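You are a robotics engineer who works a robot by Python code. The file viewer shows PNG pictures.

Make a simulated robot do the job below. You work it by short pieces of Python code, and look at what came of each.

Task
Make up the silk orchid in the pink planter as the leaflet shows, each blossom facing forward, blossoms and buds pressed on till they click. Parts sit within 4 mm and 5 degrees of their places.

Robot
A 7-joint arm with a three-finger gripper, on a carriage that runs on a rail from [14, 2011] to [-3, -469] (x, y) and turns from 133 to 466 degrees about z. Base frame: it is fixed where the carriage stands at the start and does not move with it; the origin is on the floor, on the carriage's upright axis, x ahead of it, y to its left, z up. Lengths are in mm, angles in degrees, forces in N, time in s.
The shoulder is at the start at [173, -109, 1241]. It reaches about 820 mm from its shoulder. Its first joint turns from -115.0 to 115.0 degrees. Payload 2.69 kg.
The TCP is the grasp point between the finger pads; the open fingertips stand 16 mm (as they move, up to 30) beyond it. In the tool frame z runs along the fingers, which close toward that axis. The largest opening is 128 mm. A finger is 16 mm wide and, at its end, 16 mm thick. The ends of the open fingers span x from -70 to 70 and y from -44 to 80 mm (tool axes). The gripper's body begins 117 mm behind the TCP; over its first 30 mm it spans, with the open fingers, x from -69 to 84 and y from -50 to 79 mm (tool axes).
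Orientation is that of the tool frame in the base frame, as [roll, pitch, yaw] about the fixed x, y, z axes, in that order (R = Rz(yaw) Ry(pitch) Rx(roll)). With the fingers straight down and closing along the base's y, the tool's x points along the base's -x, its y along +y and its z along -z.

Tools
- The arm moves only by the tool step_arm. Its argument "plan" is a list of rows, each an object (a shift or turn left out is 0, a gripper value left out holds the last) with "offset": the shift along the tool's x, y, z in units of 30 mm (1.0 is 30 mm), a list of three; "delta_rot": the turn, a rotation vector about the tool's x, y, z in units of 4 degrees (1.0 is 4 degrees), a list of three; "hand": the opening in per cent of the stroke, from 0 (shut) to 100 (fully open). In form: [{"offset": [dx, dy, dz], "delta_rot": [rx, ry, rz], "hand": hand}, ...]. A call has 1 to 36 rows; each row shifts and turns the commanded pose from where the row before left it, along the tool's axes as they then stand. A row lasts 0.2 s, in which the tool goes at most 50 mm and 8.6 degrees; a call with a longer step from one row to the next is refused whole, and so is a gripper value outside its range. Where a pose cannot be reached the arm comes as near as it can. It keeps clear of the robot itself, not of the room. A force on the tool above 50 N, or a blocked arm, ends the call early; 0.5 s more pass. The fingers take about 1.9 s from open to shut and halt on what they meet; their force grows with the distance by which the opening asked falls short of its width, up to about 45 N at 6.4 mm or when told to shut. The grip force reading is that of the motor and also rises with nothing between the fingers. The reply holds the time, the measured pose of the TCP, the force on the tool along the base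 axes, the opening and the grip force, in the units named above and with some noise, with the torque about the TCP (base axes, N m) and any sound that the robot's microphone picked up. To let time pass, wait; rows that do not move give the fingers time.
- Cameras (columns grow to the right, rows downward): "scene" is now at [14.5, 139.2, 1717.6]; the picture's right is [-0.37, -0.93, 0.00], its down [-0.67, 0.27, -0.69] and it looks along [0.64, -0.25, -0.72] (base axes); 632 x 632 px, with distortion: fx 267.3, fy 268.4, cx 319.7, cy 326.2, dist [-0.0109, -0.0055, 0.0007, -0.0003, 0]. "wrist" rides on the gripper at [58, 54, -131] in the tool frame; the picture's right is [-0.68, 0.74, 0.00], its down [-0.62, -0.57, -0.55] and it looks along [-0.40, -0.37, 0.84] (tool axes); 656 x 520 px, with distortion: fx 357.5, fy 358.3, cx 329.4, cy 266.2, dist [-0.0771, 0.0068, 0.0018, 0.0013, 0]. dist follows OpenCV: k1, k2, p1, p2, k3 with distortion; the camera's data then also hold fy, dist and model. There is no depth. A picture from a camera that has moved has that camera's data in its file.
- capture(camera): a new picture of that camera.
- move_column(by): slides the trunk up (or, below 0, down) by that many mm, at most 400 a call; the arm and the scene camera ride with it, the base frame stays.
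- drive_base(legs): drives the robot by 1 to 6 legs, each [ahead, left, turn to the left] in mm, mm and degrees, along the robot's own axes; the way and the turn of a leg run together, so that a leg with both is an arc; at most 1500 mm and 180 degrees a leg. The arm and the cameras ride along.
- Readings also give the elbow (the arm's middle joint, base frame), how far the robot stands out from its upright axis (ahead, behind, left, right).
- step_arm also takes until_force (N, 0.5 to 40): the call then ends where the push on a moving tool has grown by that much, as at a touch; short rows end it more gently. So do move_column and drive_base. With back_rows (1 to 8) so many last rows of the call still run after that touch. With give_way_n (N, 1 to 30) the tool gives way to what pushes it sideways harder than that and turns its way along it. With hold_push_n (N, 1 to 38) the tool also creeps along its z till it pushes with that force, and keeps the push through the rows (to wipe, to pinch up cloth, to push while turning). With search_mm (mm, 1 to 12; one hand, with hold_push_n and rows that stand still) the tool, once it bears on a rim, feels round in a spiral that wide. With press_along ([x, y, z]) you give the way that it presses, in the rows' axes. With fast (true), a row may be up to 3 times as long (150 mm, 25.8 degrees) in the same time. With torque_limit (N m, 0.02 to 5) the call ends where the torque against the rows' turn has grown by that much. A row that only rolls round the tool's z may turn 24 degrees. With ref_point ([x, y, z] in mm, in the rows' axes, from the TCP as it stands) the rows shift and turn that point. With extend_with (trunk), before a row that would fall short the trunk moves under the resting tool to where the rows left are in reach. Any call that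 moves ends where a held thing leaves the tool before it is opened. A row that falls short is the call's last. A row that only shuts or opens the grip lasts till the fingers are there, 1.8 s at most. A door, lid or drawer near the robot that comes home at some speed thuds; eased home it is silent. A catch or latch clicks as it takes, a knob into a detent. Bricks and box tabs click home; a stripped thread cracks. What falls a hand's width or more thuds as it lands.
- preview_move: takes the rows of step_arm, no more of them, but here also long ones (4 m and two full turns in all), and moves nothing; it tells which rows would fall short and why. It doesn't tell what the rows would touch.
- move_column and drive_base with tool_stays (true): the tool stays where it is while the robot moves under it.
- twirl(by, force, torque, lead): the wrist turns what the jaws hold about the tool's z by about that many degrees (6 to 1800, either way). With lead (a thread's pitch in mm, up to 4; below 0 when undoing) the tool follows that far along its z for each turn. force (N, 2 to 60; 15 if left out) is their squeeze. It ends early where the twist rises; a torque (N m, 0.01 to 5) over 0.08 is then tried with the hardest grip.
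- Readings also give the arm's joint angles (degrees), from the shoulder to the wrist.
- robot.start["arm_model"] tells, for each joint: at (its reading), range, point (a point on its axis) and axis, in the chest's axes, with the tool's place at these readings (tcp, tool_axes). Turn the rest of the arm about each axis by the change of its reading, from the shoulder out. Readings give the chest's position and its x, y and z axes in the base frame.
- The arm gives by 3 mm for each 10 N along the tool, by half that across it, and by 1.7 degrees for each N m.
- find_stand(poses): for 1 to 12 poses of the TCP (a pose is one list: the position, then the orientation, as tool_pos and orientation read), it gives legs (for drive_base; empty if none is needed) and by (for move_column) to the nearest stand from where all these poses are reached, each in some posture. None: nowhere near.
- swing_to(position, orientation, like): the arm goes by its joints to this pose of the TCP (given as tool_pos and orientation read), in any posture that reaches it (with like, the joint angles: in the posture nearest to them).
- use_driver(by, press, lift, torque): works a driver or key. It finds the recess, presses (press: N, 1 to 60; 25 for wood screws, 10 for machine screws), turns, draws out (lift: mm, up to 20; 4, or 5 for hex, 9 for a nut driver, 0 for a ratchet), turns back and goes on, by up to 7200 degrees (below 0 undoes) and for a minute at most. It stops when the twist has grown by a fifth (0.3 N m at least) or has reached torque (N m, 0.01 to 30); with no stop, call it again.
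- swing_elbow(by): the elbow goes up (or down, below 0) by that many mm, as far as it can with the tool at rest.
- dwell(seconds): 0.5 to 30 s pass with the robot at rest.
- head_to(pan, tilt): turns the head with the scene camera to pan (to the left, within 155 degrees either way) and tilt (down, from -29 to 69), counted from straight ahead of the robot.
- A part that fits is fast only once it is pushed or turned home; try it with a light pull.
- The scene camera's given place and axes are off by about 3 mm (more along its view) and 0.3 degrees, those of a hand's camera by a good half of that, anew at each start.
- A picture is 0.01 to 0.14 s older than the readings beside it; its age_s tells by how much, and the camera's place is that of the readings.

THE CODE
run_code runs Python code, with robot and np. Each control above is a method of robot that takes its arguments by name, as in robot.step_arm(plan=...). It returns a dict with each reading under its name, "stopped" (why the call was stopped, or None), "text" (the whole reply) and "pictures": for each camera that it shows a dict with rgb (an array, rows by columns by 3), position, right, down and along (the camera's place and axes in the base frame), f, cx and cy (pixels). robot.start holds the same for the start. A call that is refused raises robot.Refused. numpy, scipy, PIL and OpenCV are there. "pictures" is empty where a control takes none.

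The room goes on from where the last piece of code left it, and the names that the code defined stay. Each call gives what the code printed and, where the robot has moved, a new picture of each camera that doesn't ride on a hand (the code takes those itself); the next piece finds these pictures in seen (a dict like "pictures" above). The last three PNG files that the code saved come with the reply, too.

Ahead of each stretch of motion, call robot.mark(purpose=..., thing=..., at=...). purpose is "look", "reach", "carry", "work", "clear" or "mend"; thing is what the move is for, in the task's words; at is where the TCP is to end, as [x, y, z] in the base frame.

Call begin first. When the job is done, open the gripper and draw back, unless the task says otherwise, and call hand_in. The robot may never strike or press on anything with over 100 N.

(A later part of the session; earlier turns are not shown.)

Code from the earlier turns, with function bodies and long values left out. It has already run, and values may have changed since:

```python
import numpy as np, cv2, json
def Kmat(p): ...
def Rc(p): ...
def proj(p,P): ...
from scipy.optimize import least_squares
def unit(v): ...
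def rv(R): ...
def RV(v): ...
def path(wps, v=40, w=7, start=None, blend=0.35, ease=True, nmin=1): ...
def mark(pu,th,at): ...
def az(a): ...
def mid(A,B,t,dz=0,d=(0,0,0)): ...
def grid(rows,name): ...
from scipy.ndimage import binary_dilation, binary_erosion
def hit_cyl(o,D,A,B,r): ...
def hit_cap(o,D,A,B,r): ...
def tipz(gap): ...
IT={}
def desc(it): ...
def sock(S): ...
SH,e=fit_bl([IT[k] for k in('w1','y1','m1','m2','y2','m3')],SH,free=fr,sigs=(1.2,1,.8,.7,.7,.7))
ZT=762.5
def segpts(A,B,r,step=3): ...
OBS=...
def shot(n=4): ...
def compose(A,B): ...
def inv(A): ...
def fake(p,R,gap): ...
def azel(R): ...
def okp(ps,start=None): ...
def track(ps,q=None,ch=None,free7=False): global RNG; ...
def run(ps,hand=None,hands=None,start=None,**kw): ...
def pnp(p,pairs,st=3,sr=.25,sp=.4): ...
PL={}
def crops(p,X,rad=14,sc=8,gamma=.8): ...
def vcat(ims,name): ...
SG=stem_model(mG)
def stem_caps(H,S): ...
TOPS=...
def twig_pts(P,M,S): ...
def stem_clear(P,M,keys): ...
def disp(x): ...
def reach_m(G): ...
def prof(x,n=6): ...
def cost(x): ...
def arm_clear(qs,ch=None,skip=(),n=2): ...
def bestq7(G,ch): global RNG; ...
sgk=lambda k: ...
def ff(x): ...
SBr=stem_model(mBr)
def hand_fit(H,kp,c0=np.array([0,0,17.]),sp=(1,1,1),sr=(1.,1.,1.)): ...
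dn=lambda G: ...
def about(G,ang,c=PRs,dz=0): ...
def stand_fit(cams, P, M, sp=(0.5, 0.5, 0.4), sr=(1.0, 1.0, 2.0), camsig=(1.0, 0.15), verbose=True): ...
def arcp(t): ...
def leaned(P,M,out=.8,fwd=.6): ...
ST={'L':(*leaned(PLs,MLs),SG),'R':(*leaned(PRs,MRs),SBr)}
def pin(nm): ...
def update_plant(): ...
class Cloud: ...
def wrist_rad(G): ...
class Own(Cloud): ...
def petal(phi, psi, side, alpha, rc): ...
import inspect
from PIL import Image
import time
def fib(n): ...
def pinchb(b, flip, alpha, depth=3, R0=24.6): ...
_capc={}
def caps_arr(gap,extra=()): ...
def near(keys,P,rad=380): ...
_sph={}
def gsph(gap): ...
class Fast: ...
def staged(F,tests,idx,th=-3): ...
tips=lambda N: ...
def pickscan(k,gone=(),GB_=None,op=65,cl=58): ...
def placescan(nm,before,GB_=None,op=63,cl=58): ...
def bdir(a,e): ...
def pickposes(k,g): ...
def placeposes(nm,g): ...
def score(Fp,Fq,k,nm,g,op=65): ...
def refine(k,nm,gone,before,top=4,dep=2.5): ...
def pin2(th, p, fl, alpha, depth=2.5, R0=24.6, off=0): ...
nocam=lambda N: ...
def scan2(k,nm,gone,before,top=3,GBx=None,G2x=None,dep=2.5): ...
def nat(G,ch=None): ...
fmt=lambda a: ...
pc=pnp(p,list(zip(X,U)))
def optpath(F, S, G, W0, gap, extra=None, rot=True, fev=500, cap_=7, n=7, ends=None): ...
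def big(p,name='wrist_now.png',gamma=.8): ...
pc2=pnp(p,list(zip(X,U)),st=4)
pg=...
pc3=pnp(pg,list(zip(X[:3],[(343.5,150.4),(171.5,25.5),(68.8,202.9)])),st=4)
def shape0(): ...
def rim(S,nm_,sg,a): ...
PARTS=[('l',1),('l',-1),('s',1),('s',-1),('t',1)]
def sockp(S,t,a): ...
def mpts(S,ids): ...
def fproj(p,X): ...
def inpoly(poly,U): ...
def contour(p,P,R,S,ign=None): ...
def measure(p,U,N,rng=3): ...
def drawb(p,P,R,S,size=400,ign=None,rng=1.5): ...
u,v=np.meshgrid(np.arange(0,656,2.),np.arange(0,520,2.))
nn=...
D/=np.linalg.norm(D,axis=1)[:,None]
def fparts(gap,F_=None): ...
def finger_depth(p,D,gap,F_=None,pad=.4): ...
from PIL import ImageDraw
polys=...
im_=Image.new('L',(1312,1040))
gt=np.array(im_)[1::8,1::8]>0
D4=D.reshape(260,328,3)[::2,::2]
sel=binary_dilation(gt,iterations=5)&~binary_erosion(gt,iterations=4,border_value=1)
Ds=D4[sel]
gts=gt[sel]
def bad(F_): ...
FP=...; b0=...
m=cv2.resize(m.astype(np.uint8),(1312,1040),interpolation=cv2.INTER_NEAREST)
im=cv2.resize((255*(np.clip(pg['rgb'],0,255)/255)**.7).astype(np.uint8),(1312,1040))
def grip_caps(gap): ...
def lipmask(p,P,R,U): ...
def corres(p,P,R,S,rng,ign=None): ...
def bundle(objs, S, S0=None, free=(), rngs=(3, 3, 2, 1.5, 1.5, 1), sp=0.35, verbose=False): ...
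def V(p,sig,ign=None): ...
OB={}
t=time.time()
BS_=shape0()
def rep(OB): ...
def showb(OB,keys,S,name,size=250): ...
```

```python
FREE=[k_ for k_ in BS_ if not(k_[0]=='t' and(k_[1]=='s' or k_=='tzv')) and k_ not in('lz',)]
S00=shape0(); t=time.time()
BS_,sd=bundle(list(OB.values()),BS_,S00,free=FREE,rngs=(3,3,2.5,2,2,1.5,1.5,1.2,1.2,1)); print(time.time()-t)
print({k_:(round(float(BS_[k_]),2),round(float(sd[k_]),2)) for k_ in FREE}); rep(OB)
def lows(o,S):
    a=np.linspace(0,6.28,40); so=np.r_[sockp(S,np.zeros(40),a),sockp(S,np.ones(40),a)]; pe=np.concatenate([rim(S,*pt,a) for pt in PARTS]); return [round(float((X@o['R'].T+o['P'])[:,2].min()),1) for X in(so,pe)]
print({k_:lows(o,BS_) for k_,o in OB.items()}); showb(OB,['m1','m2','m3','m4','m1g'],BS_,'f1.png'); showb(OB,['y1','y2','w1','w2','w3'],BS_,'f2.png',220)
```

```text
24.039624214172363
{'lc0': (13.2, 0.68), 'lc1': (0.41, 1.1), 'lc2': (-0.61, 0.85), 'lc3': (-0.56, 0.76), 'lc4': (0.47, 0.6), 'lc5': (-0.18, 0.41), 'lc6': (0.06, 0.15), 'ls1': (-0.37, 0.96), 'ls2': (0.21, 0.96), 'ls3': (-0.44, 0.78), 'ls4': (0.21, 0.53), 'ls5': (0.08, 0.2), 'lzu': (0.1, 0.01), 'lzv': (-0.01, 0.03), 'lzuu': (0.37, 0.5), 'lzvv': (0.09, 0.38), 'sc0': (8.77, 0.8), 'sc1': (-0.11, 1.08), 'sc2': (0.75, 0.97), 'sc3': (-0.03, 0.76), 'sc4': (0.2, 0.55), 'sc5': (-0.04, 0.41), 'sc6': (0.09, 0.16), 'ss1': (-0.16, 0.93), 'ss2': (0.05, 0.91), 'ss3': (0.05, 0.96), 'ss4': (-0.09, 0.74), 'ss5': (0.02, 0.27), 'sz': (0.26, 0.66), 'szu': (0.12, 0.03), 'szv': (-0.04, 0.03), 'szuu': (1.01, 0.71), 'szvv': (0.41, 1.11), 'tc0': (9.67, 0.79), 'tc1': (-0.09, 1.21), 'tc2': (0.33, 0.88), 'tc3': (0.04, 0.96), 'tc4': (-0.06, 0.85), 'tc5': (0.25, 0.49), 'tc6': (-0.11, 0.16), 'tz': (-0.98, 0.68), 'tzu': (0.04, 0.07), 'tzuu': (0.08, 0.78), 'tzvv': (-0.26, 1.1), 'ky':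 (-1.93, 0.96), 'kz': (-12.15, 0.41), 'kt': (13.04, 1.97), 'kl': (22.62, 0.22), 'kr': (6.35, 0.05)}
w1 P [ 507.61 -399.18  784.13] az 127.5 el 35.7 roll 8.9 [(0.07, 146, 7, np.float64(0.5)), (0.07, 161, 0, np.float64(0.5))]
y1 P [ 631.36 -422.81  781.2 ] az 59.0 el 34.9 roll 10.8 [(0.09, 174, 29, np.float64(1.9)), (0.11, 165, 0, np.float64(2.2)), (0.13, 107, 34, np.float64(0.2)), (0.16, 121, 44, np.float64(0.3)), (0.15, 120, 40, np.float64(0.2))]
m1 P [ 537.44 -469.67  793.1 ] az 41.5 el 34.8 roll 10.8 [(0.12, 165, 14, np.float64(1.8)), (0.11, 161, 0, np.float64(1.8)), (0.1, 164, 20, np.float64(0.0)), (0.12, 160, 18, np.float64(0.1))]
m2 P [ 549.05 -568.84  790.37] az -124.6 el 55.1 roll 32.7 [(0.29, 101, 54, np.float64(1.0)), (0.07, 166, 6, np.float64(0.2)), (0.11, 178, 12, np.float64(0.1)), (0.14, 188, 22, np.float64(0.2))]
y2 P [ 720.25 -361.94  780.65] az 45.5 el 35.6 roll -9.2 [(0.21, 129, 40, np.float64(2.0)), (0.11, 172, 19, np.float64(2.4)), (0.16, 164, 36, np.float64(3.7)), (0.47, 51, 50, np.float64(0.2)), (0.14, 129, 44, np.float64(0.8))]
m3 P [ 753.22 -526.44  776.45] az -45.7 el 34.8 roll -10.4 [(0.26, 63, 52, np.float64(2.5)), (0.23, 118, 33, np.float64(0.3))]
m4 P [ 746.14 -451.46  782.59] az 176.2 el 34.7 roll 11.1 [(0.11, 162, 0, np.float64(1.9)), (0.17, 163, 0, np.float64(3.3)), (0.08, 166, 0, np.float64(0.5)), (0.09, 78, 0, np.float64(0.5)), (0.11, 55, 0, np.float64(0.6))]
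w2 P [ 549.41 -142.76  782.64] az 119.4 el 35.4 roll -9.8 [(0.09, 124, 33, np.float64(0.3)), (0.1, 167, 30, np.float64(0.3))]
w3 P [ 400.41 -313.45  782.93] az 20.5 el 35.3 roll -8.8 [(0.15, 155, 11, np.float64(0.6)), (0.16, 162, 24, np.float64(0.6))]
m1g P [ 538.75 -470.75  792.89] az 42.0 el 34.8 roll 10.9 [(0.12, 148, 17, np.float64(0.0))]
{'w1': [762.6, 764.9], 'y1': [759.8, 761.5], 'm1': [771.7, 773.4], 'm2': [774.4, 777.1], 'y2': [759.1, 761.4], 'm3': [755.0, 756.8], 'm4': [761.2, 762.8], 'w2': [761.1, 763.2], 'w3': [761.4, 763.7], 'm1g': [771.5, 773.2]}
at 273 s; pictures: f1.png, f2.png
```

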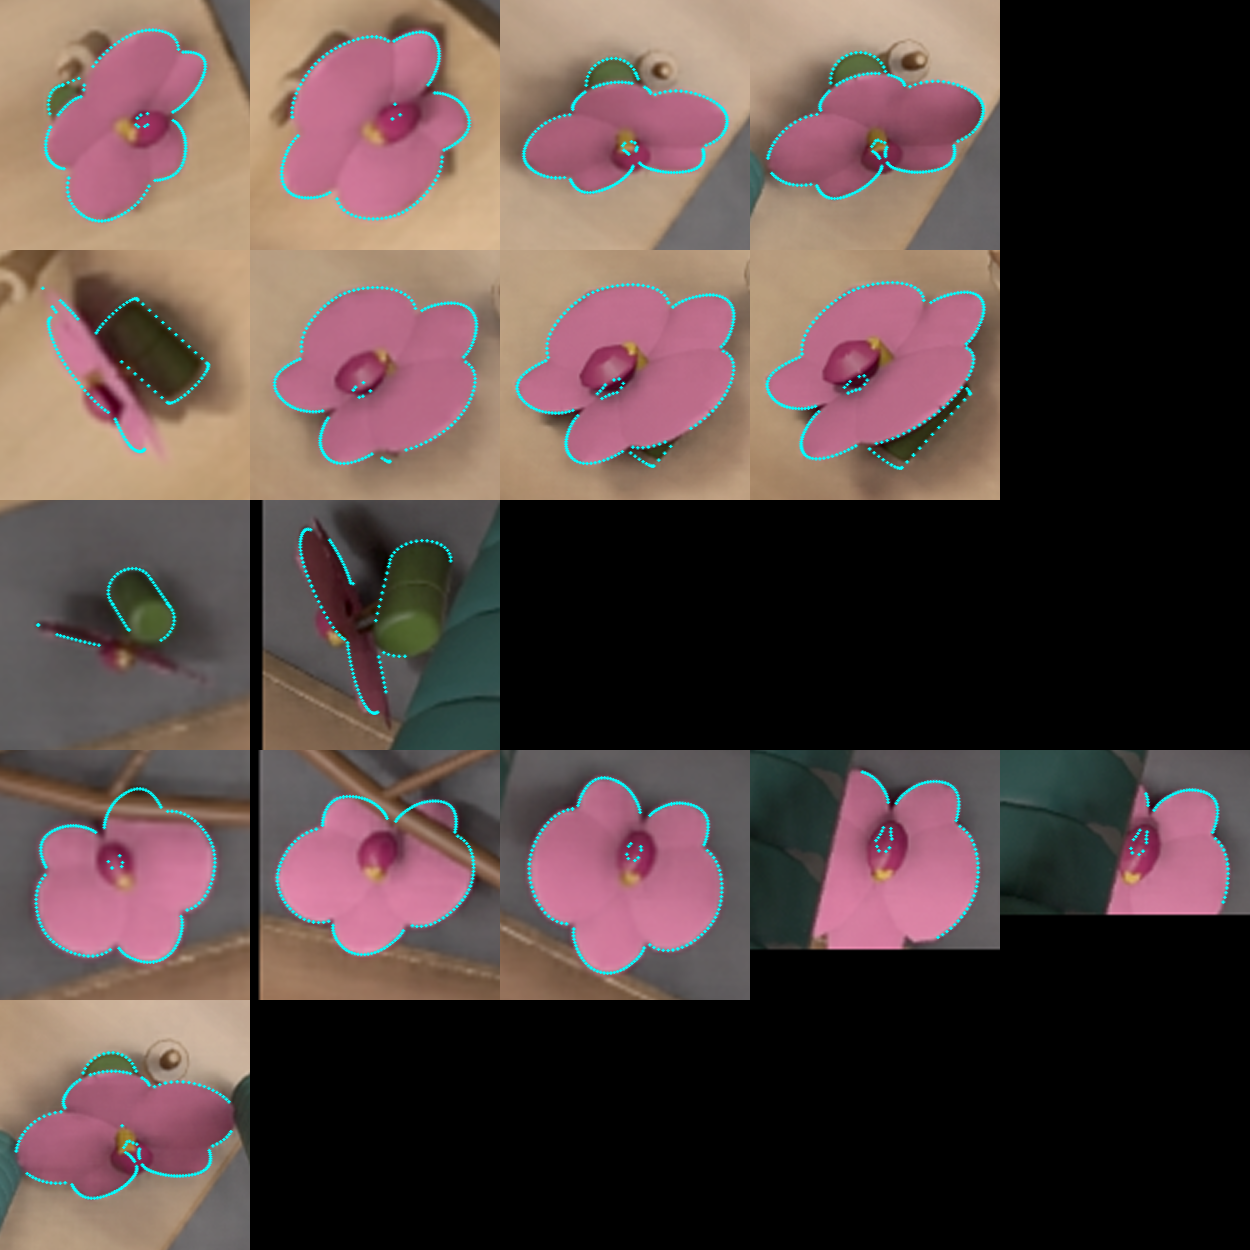

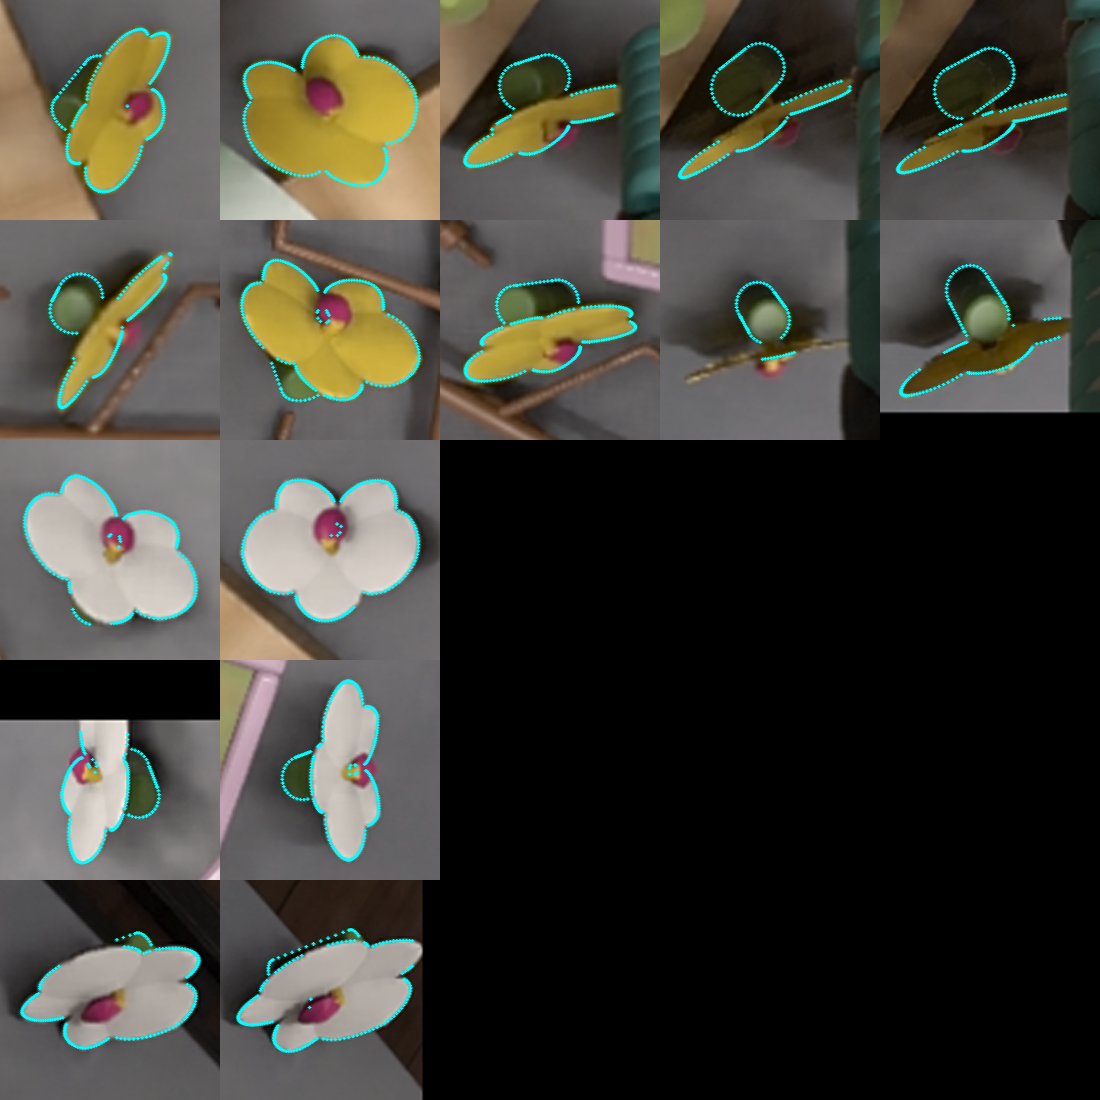

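```python
src=inspect.getsource(bundle)
src=src.replace("X=mpts(S,ids); f_=lambda X,P,R:((fproj(p,X@R.T+P)-E)*N).sum(1); r0=f_(X,P,R)","X=mpts(S,ids); pet=(ids[:,0]<5)*1.; f_=lambda X,P,R:((fproj(p,X@R.T+P)-E)*N).sum(1)+S['kb']*pet+S['kb2']*(1-pet); r0=f_(X,P,R)")
src=src.replace("Js=[(f_(mpts({**S,k_:S[k_]+.01},ids),P,R)-r0)/.01 for k_ in free]","Js=[pet if k_=='kb' else 1-pet if k_=='kb2' else (f_(mpts({**S,k_:S[k_]+.01},ids),P,R)-r0)/.01 for k_ in free]")
src=src.replace("            at+=6+3*len(o['views'])","""            if o.get('surf'):
                a=np.linspace(0,6.28,60); lo=lambda P,R,S:(np.r_[sockp(S,np.zeros(60),a),sockp(S,np.ones(60),a)]@R[2]).min()+P[2]-o['surf']; r0=lo(o['P'],o['R'],S)
                J=np.array([(lo(o['P'],o['R'],{**S,k_:S[k_]+.01})-r0)/.01 if k_[0]=='k' else 0 for k_ in free]+[0,0,1]+[(lo(o['P'],o['R']@RV(d*.1),S)-r0)/.1 for d in np.eye(3)]); i2=np.r_[np.arange(nf),ii].astype(int); Hs[np.ix_(i2,i2)]+=np.outer(J,J)/o.get('ssig',.7)**2; gs[i2]+=J*r0/o.get('ssig',.7)**2
            at+=6+3*len(o['views'])""")
exec(src); BSRC=src
BS_.update(kb=0.,kb2=0.); S00.update(kb=0.,kb2=0.); FREE+=['kb','kb2']
import copy
def cp(OB): return {k_:{**o,'views':[dict(v) for v in o['views']]} for k_,o in OB.items()}
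O1=cp(OB); O1['m1g']['prior']=lambda P,R:np.array([(P[2]-O1['m1']['P'][2])/1.]); S1,sd=bundle(list(O1.values()),BS_,S00,free=FREE,rngs=(1.5,)*4+(1.2,)*8)
print('free',{k_:(round(float(S1[k_]),2),round(float(sd[k_]),2)) for k_ in FREE if k_[0]=='k'},rim(S1,'l',1,np.array([0.])),{k_:lows(o,S1) for k_,o in O1.items()})
for k_,o in OB.items(): o['surf']=775 if k_ in('m1','m2','m1g') else ZT; o['prior']=None
S2,sd=bundle(list(OB.values()),S1,S00,free=FREE,rngs=(2,)*3+(1.5,)*4+(1.2,)*6)
print('rest',{k_:(round(float(S2[k_]),2),round(float(sd[k_]),2)) for k_ in FREE if k_[0]=='k'},rim(S2,'l',1,np.array([0.])),{k_:lows(o,S2) for k_,o in OB.items()}); rep(OB)
```

```text
free {'ky': (-1.31, 0.96), 'kz': (-12.01, 0.35), 'kt': (13.33, 1.97), 'kl': (21.02, 0.18), 'kr': (6.47, 0.09), 'kb': (0.1, 0.06), 'kb2': (-0.17, 0.13)} [[25.6   0.6   1.54]] {'w1': [764.3, 765.1], 'y1': [762.1, 762.3], 'm1': [773.4, 773.6], 'm2': [774.0, 777.1], 'y2': [760.7, 761.4], 'm3': [761.0, 761.2], 'm4': [762.7, 762.8], 'w2': [763.1, 763.6], 'w3': [762.7, 763.4], 'm1g': [773.2, 773.4]}
rest {'ky': (-1.15, 1.1), 'kz': (-11.88, 0.34), 'kt': (13.28, 1.97), 'kl': (20.77, 0.16), 'kr': (6.4, 0.09), 'kb': (0.14, 0.05), 'kb2': (-0.04, 0.13)} [[25.54  0.6   1.64]] {'w1': [762.9, 763.6], 'y1': [762.5, 762.5], 'm1': [774.4, 774.5], 'm2': [774.7, 777.6], 'y2': [762.0, 762.7], 'm3': [762.4, 762.6], 'm4': [762.8, 762.9], 'w2': [762.7, 763.1], 'w3': [762.8, 763.4], 'm1g': [774.3, 774.3]}
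w1 P [ 507.63 -399.17  782.72] az 127.6 el 35.2 roll 8.9 [(0.09, 146, 7, np.float64(1.0)), (0.08, 161, 0, np.float64(2.0))]
y1 P [ 630.87 -423.09  782.17] az 59.1 el 34.2 roll 10.9 [(0.08, 174, 29, np.float64(2.0)), (0.12, 167, 0, np.float64(2.7)), (0.09, 110, 36, np.float64(0.2)), (0.16, 124, 45, np.float64(0.4)), (0.14, 109, 38, np.float64(0.3))]
m1 P [ 537.46 -469.83  794.1 ] az 41.7 el 34.1 roll 10.8 [(0.13, 165, 14, np.float64(1.4)), (0.11, 161, 0, np.float64(1.2)), (0.11, 163, 21, np.float64(0.0)), (0.12, 161, 19, np.float64(0.2))]
m2 P [ 549.04 -568.67  790.78] az -123.9 el 55.3 roll 32.7 [(0.17, 99, 54, np.float64(0.9)), (0.09, 163, 0, np.float64(0.2)), (0.11, 175, 10, np.float64(0.1)), (0.13, 193, 25, np.float64(0.2))]
y2 P [ 719.5  -362.6   781.84] az 45.3 el 35.1 roll -9.2 [(0.19, 131, 42, np.float64(1.7)), (0.11, 175, 20, np.float64(2.2)), (0.16, 163, 35, np.float64(3.0)), (0.4, 51, 48, np.float64(0.2)), (0.15, 131, 45, np.float64(1.0))]
m3 P [ 746.65 -525.04  782.16] az -46.1 el 34.7 roll -11.4 [(0.21, 64, 51, np.float64(1.8)), (0.12, 115, 32, np.float64(0.3))]
m4 P [ 746.07 -451.44  782.53] az 176.5 el 34.2 roll 11.1 [(0.1, 161, 0, np.float64(2.1)), (0.17, 164, 0, np.float64(3.3)), (0.09, 167, 0, np.float64(0.6)), (0.07, 83, 0, np.float64(0.5)), (0.12, 57, 0, np.float64(0.5))]
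w2 P [ 549.51 -142.92  782.48] az 119.2 el 34.7 roll -10.0 [(0.09, 123, 34, np.float64(1.1)), (0.11, 168, 31, np.float64(0.6))]
w3 P [ 400.25 -313.3   782.6 ] az 20.3 el 34.8 roll -8.7 [(0.15, 160, 13, np.float64(0.7)), (0.14, 166, 23, np.float64(0.5))]
m1g P [ 538.75 -470.81  793.95] az 42.2 el 34.1 roll 10.9 [(0.15, 152, 17, np.float64(0.0))]
at 273 s; pictures: none, as the robot has not moved
```

```python
BS_,sd=bundle(list(OB.values()),S2,S00,free=FREE,rngs=(1.3,)*12)
print({k_:(round(float(BS_[k_]),2),round(float(sd[k_]),2)) for k_ in FREE if k_[0]=='k'},{k_:lows(o,BS_) for k_,o in OB.items()})
SH_old=dict(SH); KA,KB,KAX=sock(BS_); print(KA,KB,KAX)
fw=az(179.3); RB=np.c_[np.cross([0,0,1.],fw),[0,0,1.],fw]@np.c_[[1.,0,0],KAX,np.cross([1.,0,0],KAX)].T; print(RB,RB@KA,RB@KB)
def bl_on(tip): return np.array(tip)-[0,0,11.5]-RB@KA,RB
_a=np.linspace(0,2*np.pi,22,endpoint=False); _rim=np.concatenate([rim(BS_,*pt,_a) for pt in PARTS]); _rim=_rim[np.hypot(_rim[:,0],_rim[:,1])>17]; _rim=_rim*np.c_[np.tile(1-1/np.hypot(_rim[:,0],_rim[:,1]),(2,1)).T,np.ones(len(_rim))]
BLP=np.r_[np.c_[_rim,np.ones(len(_rim))],[[r_*np.cos(t),r_*np.sin(t),0,1.5] for r_ in(6,12,18) for t in np.linspace(0,6.28,int(r_*1.6),endpoint=False)],segpts(KA+4*KAX,KB-4*KAX,6.5),[[0,-5,2.5,4.5]]]
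def blpts(P,R): return np.c_[BLP[:,:3]@R.T+P,BLP[:,3]]
for k_ in OB:
    if k_ in IT: IT[k_]['P'],IT[k_]['R']=OB[k_]['P'].copy(),OB[k_]['R'].copy(); OBS[k_]=blpts(IT[k_]['P'],IT[k_]['R'])
update_plant(); OBS.pop('m1'); rep(OB)
held=compose(inv(pc3['tool']),(OB['m1g']['P'],OB['m1g']['R'])); print('held',held[0],held[1][:,2],held[1][:,1])
```

```text
{'ky': (-1.13, 1.1), 'kz': (-11.81, 0.35), 'kt': (13.3, 1.97), 'kl': (20.79, 0.16), 'kr': (6.4, 0.09), 'kb': (0.14, 0.05), 'kb2': (-0.05, 0.13)} {'w1': [762.9, 763.6], 'y1': [762.5, 762.6], 'm1': [774.4, 774.5], 'm2': [774.7, 777.7], 'y2': [762.0, 762.6], 'm3': [762.4, 762.6], 'm4': [762.8, 762.9], 'w2': [762.7, 763.1], 'w3': [762.8, 763.4], 'm1g': [774.3, 774.3]}
[  0.   -11.25 -14.2 ] [ 0.    8.98 -9.42] [0.   0.97 0.23]
[[-0.01  0.23 -0.97]
 [-1.   -0.    0.01]
 [ 0.    0.97  0.23]] [ 11.23  -0.14 -14.22] [11.23 -0.14  6.57]
w1 P [ 507.66 -399.19  782.69] az 127.6 el 35.2 roll 8.9 [(0.08, 146, 7, np.float64(1.1)), (0.08, 161, 0, np.float64(2.0))]
y1 P [ 630.82 -423.14  782.15] az 59.1 el 34.2 roll 10.9 [(0.09, 174, 29, np.float64(2.0)), (0.12, 167, 0, np.float64(2.6)), (0.09, 110, 35, np.float64(0.2)), (0.16, 125, 44, np.float64(0.4)), (0.15, 110, 39, np.float64(0.3))]
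m1 P [ 537.43 -469.86  794.07] az 41.7 el 34.2 roll 10.8 [(0.14, 165, 14, np.float64(1.4)), (0.12, 161, 0, np.float64(1.2)), (0.11, 163, 21, np.float64(0.0)), (0.13, 161, 19, np.float64(0.2))]
m2 P [ 549.07 -568.64  790.73] az -123.9 el 55.3 roll 32.6 [(0.18, 99, 54, np.float64(0.9)), (0.1, 163, 0, np.float64(0.2)), (0.12, 175, 10, np.float64(0.1)), (0.13, 193, 25, np.float64(0.2))]
y2 P [ 719.49 -362.6   781.77] az 45.3 el 35.1 roll -9.2 [(0.16, 131, 42, np.float64(1.8)), (0.11, 175, 20, np.float64(2.2)), (0.17, 163, 35, np.float64(3.0)), (0.41, 51, 48, np.float64(0.2)), (0.15, 131, 46, np.float64(1.0))]
m3 P [ 746.65 -525.02  782.1 ] az -46.0 el 34.7 roll -11.3 [(0.19, 65, 51, np.float64(1.8)), (0.13, 115, 32, np.float64(0.3))]
m4 P [ 746.11 -451.45  782.49] az 176.5 el 34.2 roll 11.1 [(0.09, 161, 0, np.float64(2.1)), (0.16, 163, 0, np.float64(3.3)), (0.09, 166, 0, np.float64(0.6)), (0.09, 83, 0, np.float64(0.5)), (0.12, 56, 0, np.float64(0.5))]
w2 P [ 549.51 -142.95  782.43] az 119.2 el 34.8 roll -10.0 [(0.09, 124, 34, np.float64(1.0)), (0.11, 169, 31, np.float64(0.6))]
w3 P [ 400.2  -313.31  782.55] az 20.2 el 34.9 roll -8.7 [(0.15, 160, 13, np.float64(0.7)), (0.14, 165, 24, np.float64(0.5))]
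m1g P [ 538.71 -470.84  793.9 ] az 42.2 el 34.1 roll 10.9 [(0.15, 152, 17, np.float64(0.0))]
held [16.79  9.75 20.19] [-0.53 -0.28 -0.8 ] [ 0.72  0.36 -0.6 ]
at 273 s; pictures: none, as the robot has not moved
```

```python
def hsph(held): Q=blpts(*held); return Q[::2]
def toolat(B,held): return compose(B,inv(held))
def dense(W,start,v=8,w=3,blend=.35): return path(W,start=start,v=v,w=w,blend=blend)
def view(G,gap,held=None,name='sim.png',keys=('stemR','stemL'),pins=()):
    f_=fake(G[0],G[1],gap); im=Image.new('RGB',(656,520),(60,60,60)); d=ImageDraw.Draw(im)
    for k_ in keys:
        Q=OBS[k_] if k_ in OBS else PL[k_]; dep=(Q[:,:3]-f_['position'])@f_['along']; Q=Q[dep>20]; dep=dep[dep>20]; U=fproj(f_,Q[:,:3]); c_=(Q[:,:3]-f_['position'])@Rc(f_).T
        for u_,r_,ok in zip(U,Q[:,3]*357/dep,np.hypot(c_[:,0],c_[:,1])<1.4*dep):
            if ok: d.ellipse([u_[0]-r_,u_[1]-r_,u_[0]+r_,u_[1]+r_],fill={'stemR':(150,100,60),'stemL':(60,150,60)}.get(k_,(120,120,200)))
    if held:
        P,R=compose(G,held); _,_,_,polys,hull=contour(f_,P,R,BS_); d.polygon([tuple(u) for u in hull],outline=(0,255,0))
        for po in polys: d.polygon([tuple(u) for u in po],outline=(255,100,200))
    for nm_ in pins: u_=fproj(f_,pin(nm_)[None])[0]; d.ellipse([u_[0]-2,u_[1]-2,u_[0]+2,u_[1]+2],fill=(255,255,0)); d.text((u_[0]+4,u_[1]),nm_)
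    Dw=DC@Rc(f_); m=np.isfinite(finger_depth(f_,Dw,gap)).reshape(260,328); m=cv2.resize(m.astype(np.uint8),(656,520),interpolation=cv2.INTER_NEAREST)>0; a=np.array(im); a[m]=a[m]*.4+np.array([0,70,70]); return Image.fromarray(a)
u,v=np.meshgrid(np.arange(0,656,2.),np.arange(0,520,2.)); nn=cv2.undistortPointsIter(np.stack([u,v],-1).reshape(-1,1,2),Kmat(pg),np.array(pg['dist'],float),None,None,(3,20,1e-7))[:,0]; DC=np.c_[nn,np.ones(len(nn))]; DC/=np.linalg.norm(DC,axis=1)[:,None]
nm='R1'; H=toolat(bl_on(pin(nm)),held); now=pc3['tool']; print(H[0],azel(H[1]))
sh=lambda G,d:(G[0]+np.array(d,float),G[1])
grid([[view(sh(H,d),61,held,pins=['R1','R2','R3','R4','L1','L2']) for d in[(-22,0,15),(0,0,15)]]],'sim.png')
Fall=Fast(list(OBS)); Hpre=sh(H,(-22,0,15))
W1,W2=W_36[0][1],W_36[0][0]; Wc=[sh(W_36[0][2],(2,0,-2)),W1,W2,(np.array([545,-475,950.]),mid(W2,Hpre,.25)[1]),(np.array([500,-420,1000.]),mid(W2,Hpre,.7)[1]),sh(Hpre,(-28,-8,6)),Hpre]
ds=dense(Wc,now); print(Fall.why(ds[1:],61,extra=hsph(held),n=6),len(ds)); ps=path(Wc,start=now,v=40,w=7.5); tr=track(ps); print(len(ps),tr[-1].round(),tr[:,7].max(),np.abs(tr[:,4:7]).max(0),tr[:,5].min(),arm_clear(tr[::2]),okp(ps,now))
```

```text
[ 550.7  -326.81  964.4 ] (np.float64(-179.3), np.float64(50.2))
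[(2.2, 'pegs', 'held', 0), (8.4, 'pegboard', 'held', 0), (9.9, 'bud1', 'mid330', 0), (12.6, 'leafR', 'k2_210', 5), (16.0, 'stemR', 'held', 61), (72.6, 'table', 'held', 8)] 63
24 [  61. -112.   42.  113. -104.   35.  -76.    0.] 0.0012056097303737277 [104.37  77.12  89.16] 34.756036352073046 [(33.8, 'stemR', 'j6', 3), (75.7, 'leafR', 'j6', 0)] (True, 'every row is in reach')
at 273 s; pictures: scene, sim.png
```

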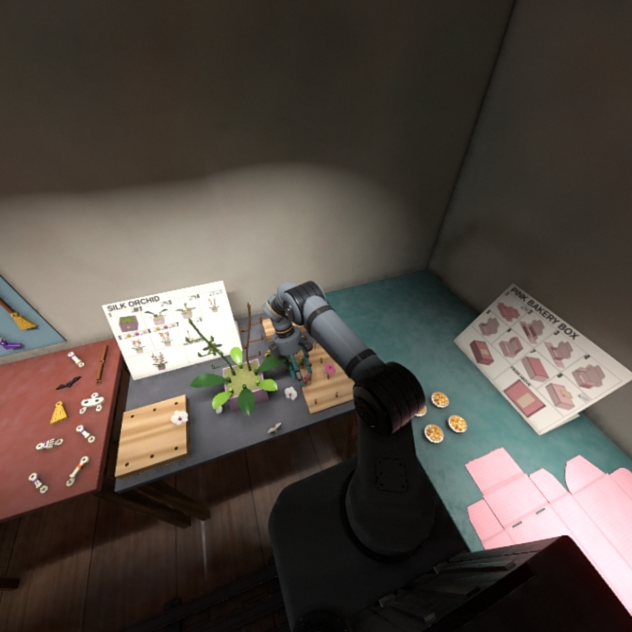

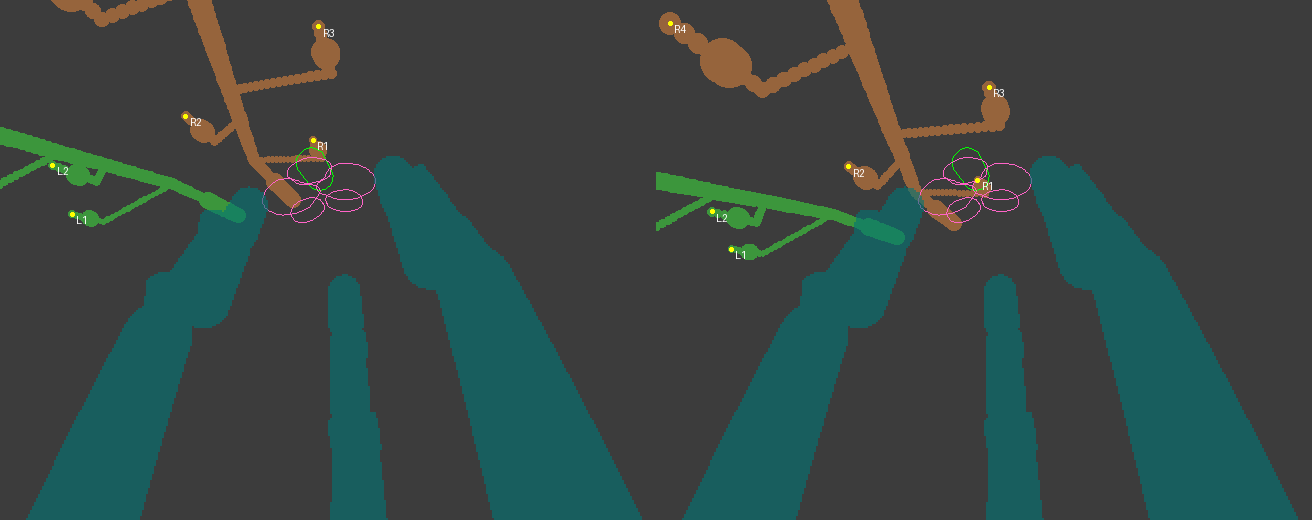

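```python
Hpre=sh(H,(-25,0,15)); Wc[-1]=Hpre; Wc[-2]=sh(Hpre,(-28,-8,5)); ps=path(Wc,start=now,v=38,w=7.3); mark('carry','magenta blossom',H[0])
run(ps,start=now); p=shot(); big(p); pA=p
def inhand(p,held,S=None,sig=(1.5,2.),name='fit.png',rngs=(5,4,3,2,1.5,1.2,1.2),ign=None):
    P0,R0_=compose(p['tool'],held); los=unit(P0-p['position'])
    o=dict(P=P0.copy(),R=R0_.copy(),views=[V(p,.001,ign)],prior=lambda P,R:np.r_[(P-P0)@los/sig[0],rv(R@R0_.T)/sig[1]/3]); bundle([o],S or BS_,rngs=rngs); h=compose(inv(p['tool']),(o['P'],o['R'])); v=o['views'][0]
    print('in hand: shift',h[0]-held[0],'turn(blossom axes)',rv(held[1].T@h[1]),'rms',v.get('rms'),v.get('n'),v.get('ns'),'sd',np.sqrt(np.diag(o['cov'])).round(2))
    if name: drawb(p,o['P'],o['R'],BS_,500,ign).save(name)
    return h
h1=inhand(p,held)
```

```text
t 278.8 pos [527.1, -324.3, 981.3] ori [159.6, -35.1, 32.6] F [-0.4, 0.2, -0.2] T [-0.01, -0.02, 0.0] gap 61.3 gf 42.0 
 q [61.7, -112.8, 42.2, 112.8, -102.4, 35.5, -76.5] chest [-3.5, -465.4, 1204.7]  
  >> joints allow a turn about the tool's z of: [270.0, -130.0]
 cam-err [0.89 2.21 3.16] [-0.18 -0.04 -0.52]
in hand: shift [-0.12  0.01 -0.04] turn(blossom axes) [ 0.05 -0.13  0.03] rms 0.14 151 17 sd [0.13 0.07 0.33 0.17 0.14 0.21]
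at 279 s; pictures: scene, wrist_now.png, fit.png
```

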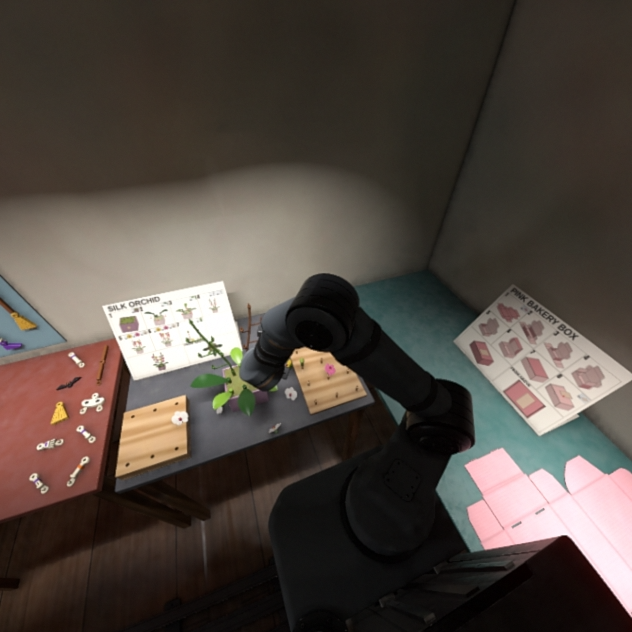

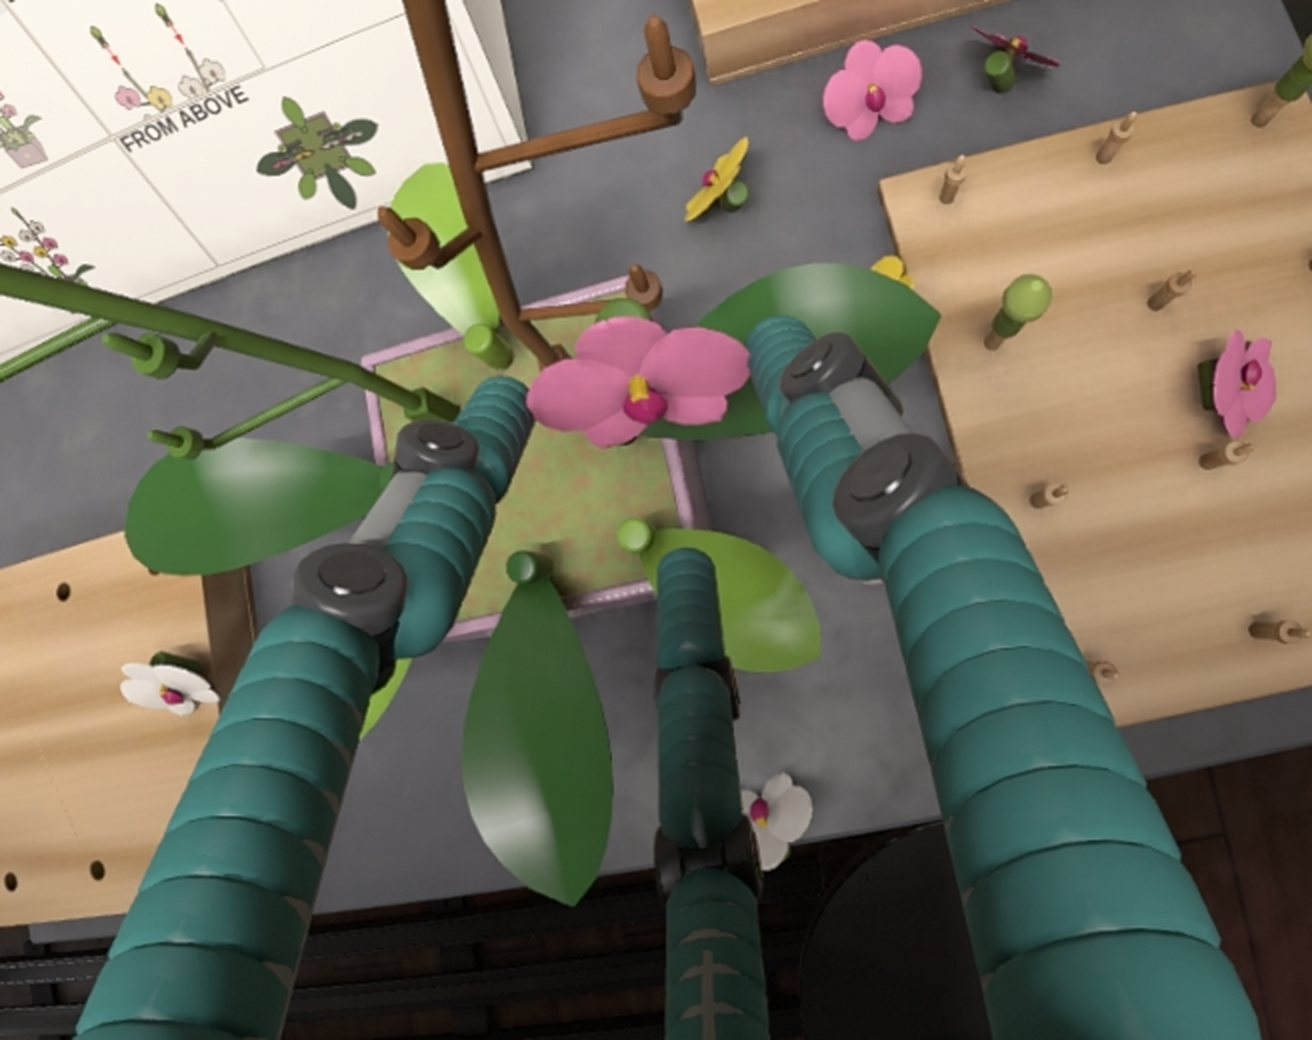

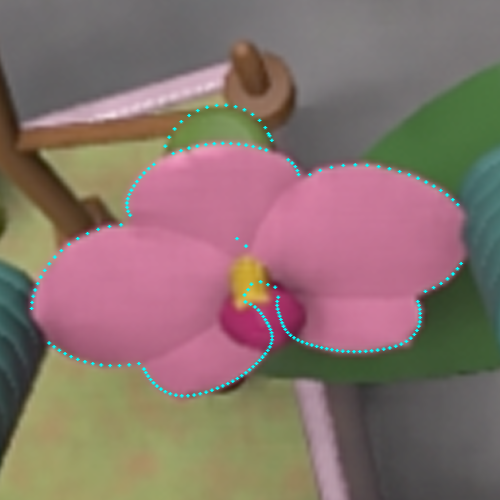

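```python
SP=dict(rr=3.4,rt=1.8,rc=4.5,c0=15.9,c1=11.5,rp=1.75,cl=3.,r0=.95)
def sprims(S,Q,D):
    Z=np.array([0,0,1.]); o=[]; ch=['collar','j1','j2','j3','j4','j5','jt']
    for a,b in zip(ch,ch[1:]): o.append((S[a]+D.get(a,0),S[b]+D.get(b,0),Q['rr'],Q['rr'],'rod',0))
    for i in'12345t':
        t=(S['tip'] if i=='t' else S['t'+i])+D.get(i,0)
        if i!='t': e=S['e'+i]+D.get(i,0)+D.get('e'+i,0); o+=[(S['j'+i]+D.get('j'+i,0),e,Q['rt'],Q['rt'],'tw'+i,0),(e,t-Z*Q['c0'],Q['rt'],Q['rt'],'ri'+i,0)]
        o+=[(t-Z*Q['c0'],t-Z*Q['c1'],Q['rc'],Q['rc'],'co'+i,1),(t-Z*Q['c1'],t-Z*Q['cl'],Q['rp'],Q['rp'],'pi'+i,0),(t-Z*Q['cl'],t,Q['rp'],Q['r0'],'cn'+i,2)]
    return o
def pbasis(A,B): ax=unit(B-A); e1=unit(np.cross(ax,[0.1,1,.05])); return e1,np.cross(ax,e1)
def ppts(PR,ids):
    out=np.zeros((len(ids),3))
    for j in np.unique(ids[:,0]).astype(int):
        m=ids[:,0]==j; A,B,ra,rb=PR[j][:4]; e1,e2=pbasis(A,B); t=ids[m,2][:,None]; out[m]=A+(B-A)*t+(ra+(rb-ra)*t)*(np.outer(np.cos(ids[m,1]),e1)+np.outer(np.sin(ids[m,1]),e2))
    return out
def infov(p,X): c=(X-p['position'])@Rc(p).T; return (c[:,2]>25)&(np.hypot(c[:,0],c[:,1])<1.45*c[:,2])
def pcontour(p,P,M,PR,occ=()):
    cam=M.T@(p['position']-P); aa=np.linspace(0,2*np.pi,24,endpoint=False); Hh,Ww=p['rgb'].shape[:2]; items=[]; masks=np.zeros((Hh*2,Ww*2),np.uint8)
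    for j,(A,B,ra,rb,nm_,ends) in enumerate(PR):
        e1,e2=pbasis(A,B); n=max(2,int(np.linalg.norm(B-A)/(2.5 if nm_=='rod' else 1.2))); tt=(np.arange(n)+.5)/n; v=cam-(A+np.outer(tt,B-A)); a0=np.arctan2(v@e2,v@e1); da=np.arccos(np.clip(ra/np.hypot(v@e1,v@e2),0,1))
        ids=np.r_[np.c_[np.full(n,j),a0+da,tt],np.c_[np.full(n,j),a0-da,tt],np.c_[np.full(24,j),aa,np.zeros(24)],np.c_[np.full(24,j),aa,np.ones(24)]]; X=ppts(PR,ids)@M.T+P; f_=infov(p,X)
        if f_.sum()<6: continue
        use=np.r_[np.ones(2*n,bool),np.full(24,ends==1),np.full(24,ends>0)][f_]; U=fproj(p,X[f_]); ids=ids[f_]; h=cv2.convexHull(U.astype(np.float32))[:,0]; cv2.fillPoly(masks,[np.round((h*2+.5)*8).astype(np.int32)],1,shift=3)
        use&=(inpoly(h,U)<.2)&(U[:,0]>5)&(U[:,0]<Ww-6)&(U[:,1]>5)&(U[:,1]<Hh-6)
        if use.any(): U=U[use]; N=np.array([inpoly(h,U-d)-inpoly(h,U+d) for d in([.4,0],[0,.4])]).T; items.append((ids[use],U,N/(np.linalg.norm(N,axis=1)[:,None]+1e-9),X[f_][use]))
    if not items: return np.zeros((0,3)),np.zeros((0,2)),np.zeros((0,2))
    ids,U,N,X=[np.concatenate(x) for x in zip(*items)]; at=lambda m,U:m[np.round(U[:,1]*2+.5).astype(int).clip(0,2*Hh-1),np.round(U[:,0]*2+.5).astype(int).clip(0,2*Ww-1)]>0
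    ok=~at(masks,U+1.2*N)&~at(masks,U+2.8*N); dist=np.linalg.norm(X-p['position'],axis=1)
    for Pb,Rb in occ:
        if not infov(p,Pb[None])[0]: continue
        m2=np.zeros_like(masks); a=np.linspace(0,6.28,30)
        for po in[rim(BS_,*pt,a) for pt in PARTS]+[np.r_[sockp(BS_,np.zeros(30),a),sockp(BS_,np.ones(30),a)]]:
            Xb=po@Rb.T+Pb; f_=infov(p,Xb)
            if f_.sum()>3: cv2.fillPoly(m2,[np.round(cv2.convexHull(fproj(p,Xb[f_]).astype(np.float32))[:,0]*2).astype(np.int32)],1)
        ok&=~(at(cv2.dilate(m2,np.ones((9,9))),U)&(dist>np.linalg.norm(Pb-p['position'])-15))
    for s_ in(-2,3):
        nn=cv2.undistortPointsIter((U+s_*N).reshape(-1,1,2),Kmat(p),np.array(p['dist'],float),None,None,(3,20,1e-7))[:,0]; D=np.c_[nn,np.ones(len(nn))]@Rc(p); D/=np.linalg.norm(D,axis=1)[:,None]; ok&=finger_depth(p,D,p['gap'],pad=.8)>dist
    return ids[ok],U[ok],N[ok]
def camx(p,x):
    d=dict(p); M=Rc(p)@RV(x[3:]).T; d.update(position=p['position']+x[:3],right=M[0],down=M[1],along=M[2]); d['tool']=(p['position']+x[:3]+RV(x[3:])@(p['tool'][0]-p['position']),RV(x[3:])@p['tool'][1]); return d
def sdraw(p,stems,occ=(),name='c.png',sc=2,box=None):
    im=cv2.resize((255*(np.clip(p['rgb'],0,255)/255)**.75).astype(np.uint8),None,fx=sc,fy=sc,interpolation=cv2.INTER_CUBIC)
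    for P,M,PR in stems:
        for u_ in pcontour(p,P,M,PR,occ)[1]: cv2.circle(im,tuple(np.round(((u_+.5)*sc-.5)*16).astype(int).tolist()),14,(0,255,255),-1,cv2.LINE_AA,4)
    if box: im=im[box[1]*sc:box[3]*sc,box[0]*sc:box[2]*sc]
    im=Image.fromarray(im)
    if name: im.save(name)
    return im
X=np.array([[680,-472.5,808.5],[680,-552.5,808.5],[600,-552.5,808.5],[520,-472.5,808.5],[520,-552.5,808.5],[440,-472.5,808.5]]); Xp=np.array([pin(n_) for n_ in('R1','R2','R3','L1','L2')])
vcat([crops(p,X,rad=14,sc=7),crops(p,Xp,rad=24,sc=5)],'c.png'); print(TOPS); print({k_:proj(p,np.array(v)) for k_,v in TOPS.items()})
```

```text
[[479.4, 79.8], [564.6, 57.6], [594.6, 136.1], [531.8, 244.6], [624.6, 222.6], [557.9, 336.8]]
[[316.5, 138.4], [193.1, 114.7], [324.6, 26.1], [77.6, 213.3], [61.3, 164.1]]
{'B': (630, -252.7, 874.0), 'L': (584.6, -205.7, 873.7), 'FL': (539.8, -207.4, 874.5), 'F': (537.3, -251.6, 873.7), 'R': (583.4, -298.5, 873.7), 'FR': (538.7, -296.2, 874.5)}
{'B': array([239.29, 166.65]), 'L': array([196.08, 235.28]), 'FL': array([206.48, 289.01]), 'F': array([259.16, 279.37]), 'R': array([305.06, 206.21]), 'FR': array([314.14, 263.73])}
at 279 s; pictures: c.png
```

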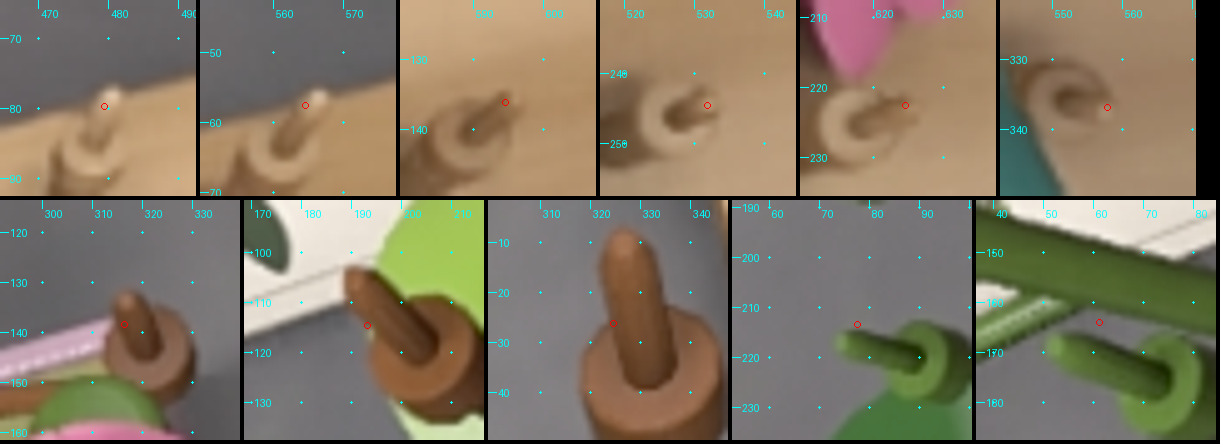

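```python
pAc=pnp(p,list(zip(X,[(480.6,78.3),(566.4,56.2),(595.9,136.7),(532.8,245),(625,223),(557.7,337.3)]))+[(TOPS['F'],(260.7,283)),(TOPS['FR'],(316.5,267.3)),(TOPS['B'],(239.7,169))],st=4)
print(pAc['tool'][0],Hpre[0])
def stem_kp(p,s_,kps,sr=2.,st=.7):
    P,M,S=ST[s_]; X=np.array([S[k_] for k_ in kps]); U=np.array(list(kps.values()),float); c0=np.array([0,0,17.])
    mk=lambda x:(P+M@c0+x[:3]-RV(x[3:])@M@c0,RV(x[3:])@M)
    r=least_squares(lambda x:np.r_[((fproj(p,X@mk(x)[1].T+mk(x)[0])-U)/.6).ravel(),x[:3]/st,x[3:]/sr],np.zeros(6)); print(s_,'kp',r.x,(r.fun[:-6]*.6).round(1)); return mk(r.x)
PR_,MR_=stem_kp(pAc,'R',{'t1':(316.6,133.8),'t2':(191.5,105.5),'t3':(326.4,10.6)}); PL_,ML_=stem_kp(pAc,'L',{'t1':(75,217.5),'t2':(52.8,169)})
DD={'L':{},'R':{}}
hw=compose(pAc['tool'],h1); sdraw(pAc,[(PR_,MR_,sprims(SBr,SP,{})),(PL_,ML_,sprims(SG,SP,{}))],occ=[hw],sc=4,box=(0,0,360,260))
```

```text
pnp [ 8.37  1.24  1.06 -0.07  1.28 -0.18] res px [ 0.   0.4 -0.   0.1  0.  -0.6 -0.2  0.4  0.   0.2  0.3 -0.2  0.3 -0.1 -0.4 -0.2 -0.1  0. ] sd [0.83 0.97 0.5 ]
[ 531.71 -323.62  983.03] [ 525.7  -326.81  979.4 ]
R kp [-0.27  0.45  1.02  0.33  2.68  0.29] [ 0.4 -0.4  0.5 -0.2 -0.5  0.3]
L kp [ 0.07 -0.16 -0.09 -1.56  1.43  0.25] [-0.2  0.   0.1  0. ]
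at 279 s; pictures: c.png
```

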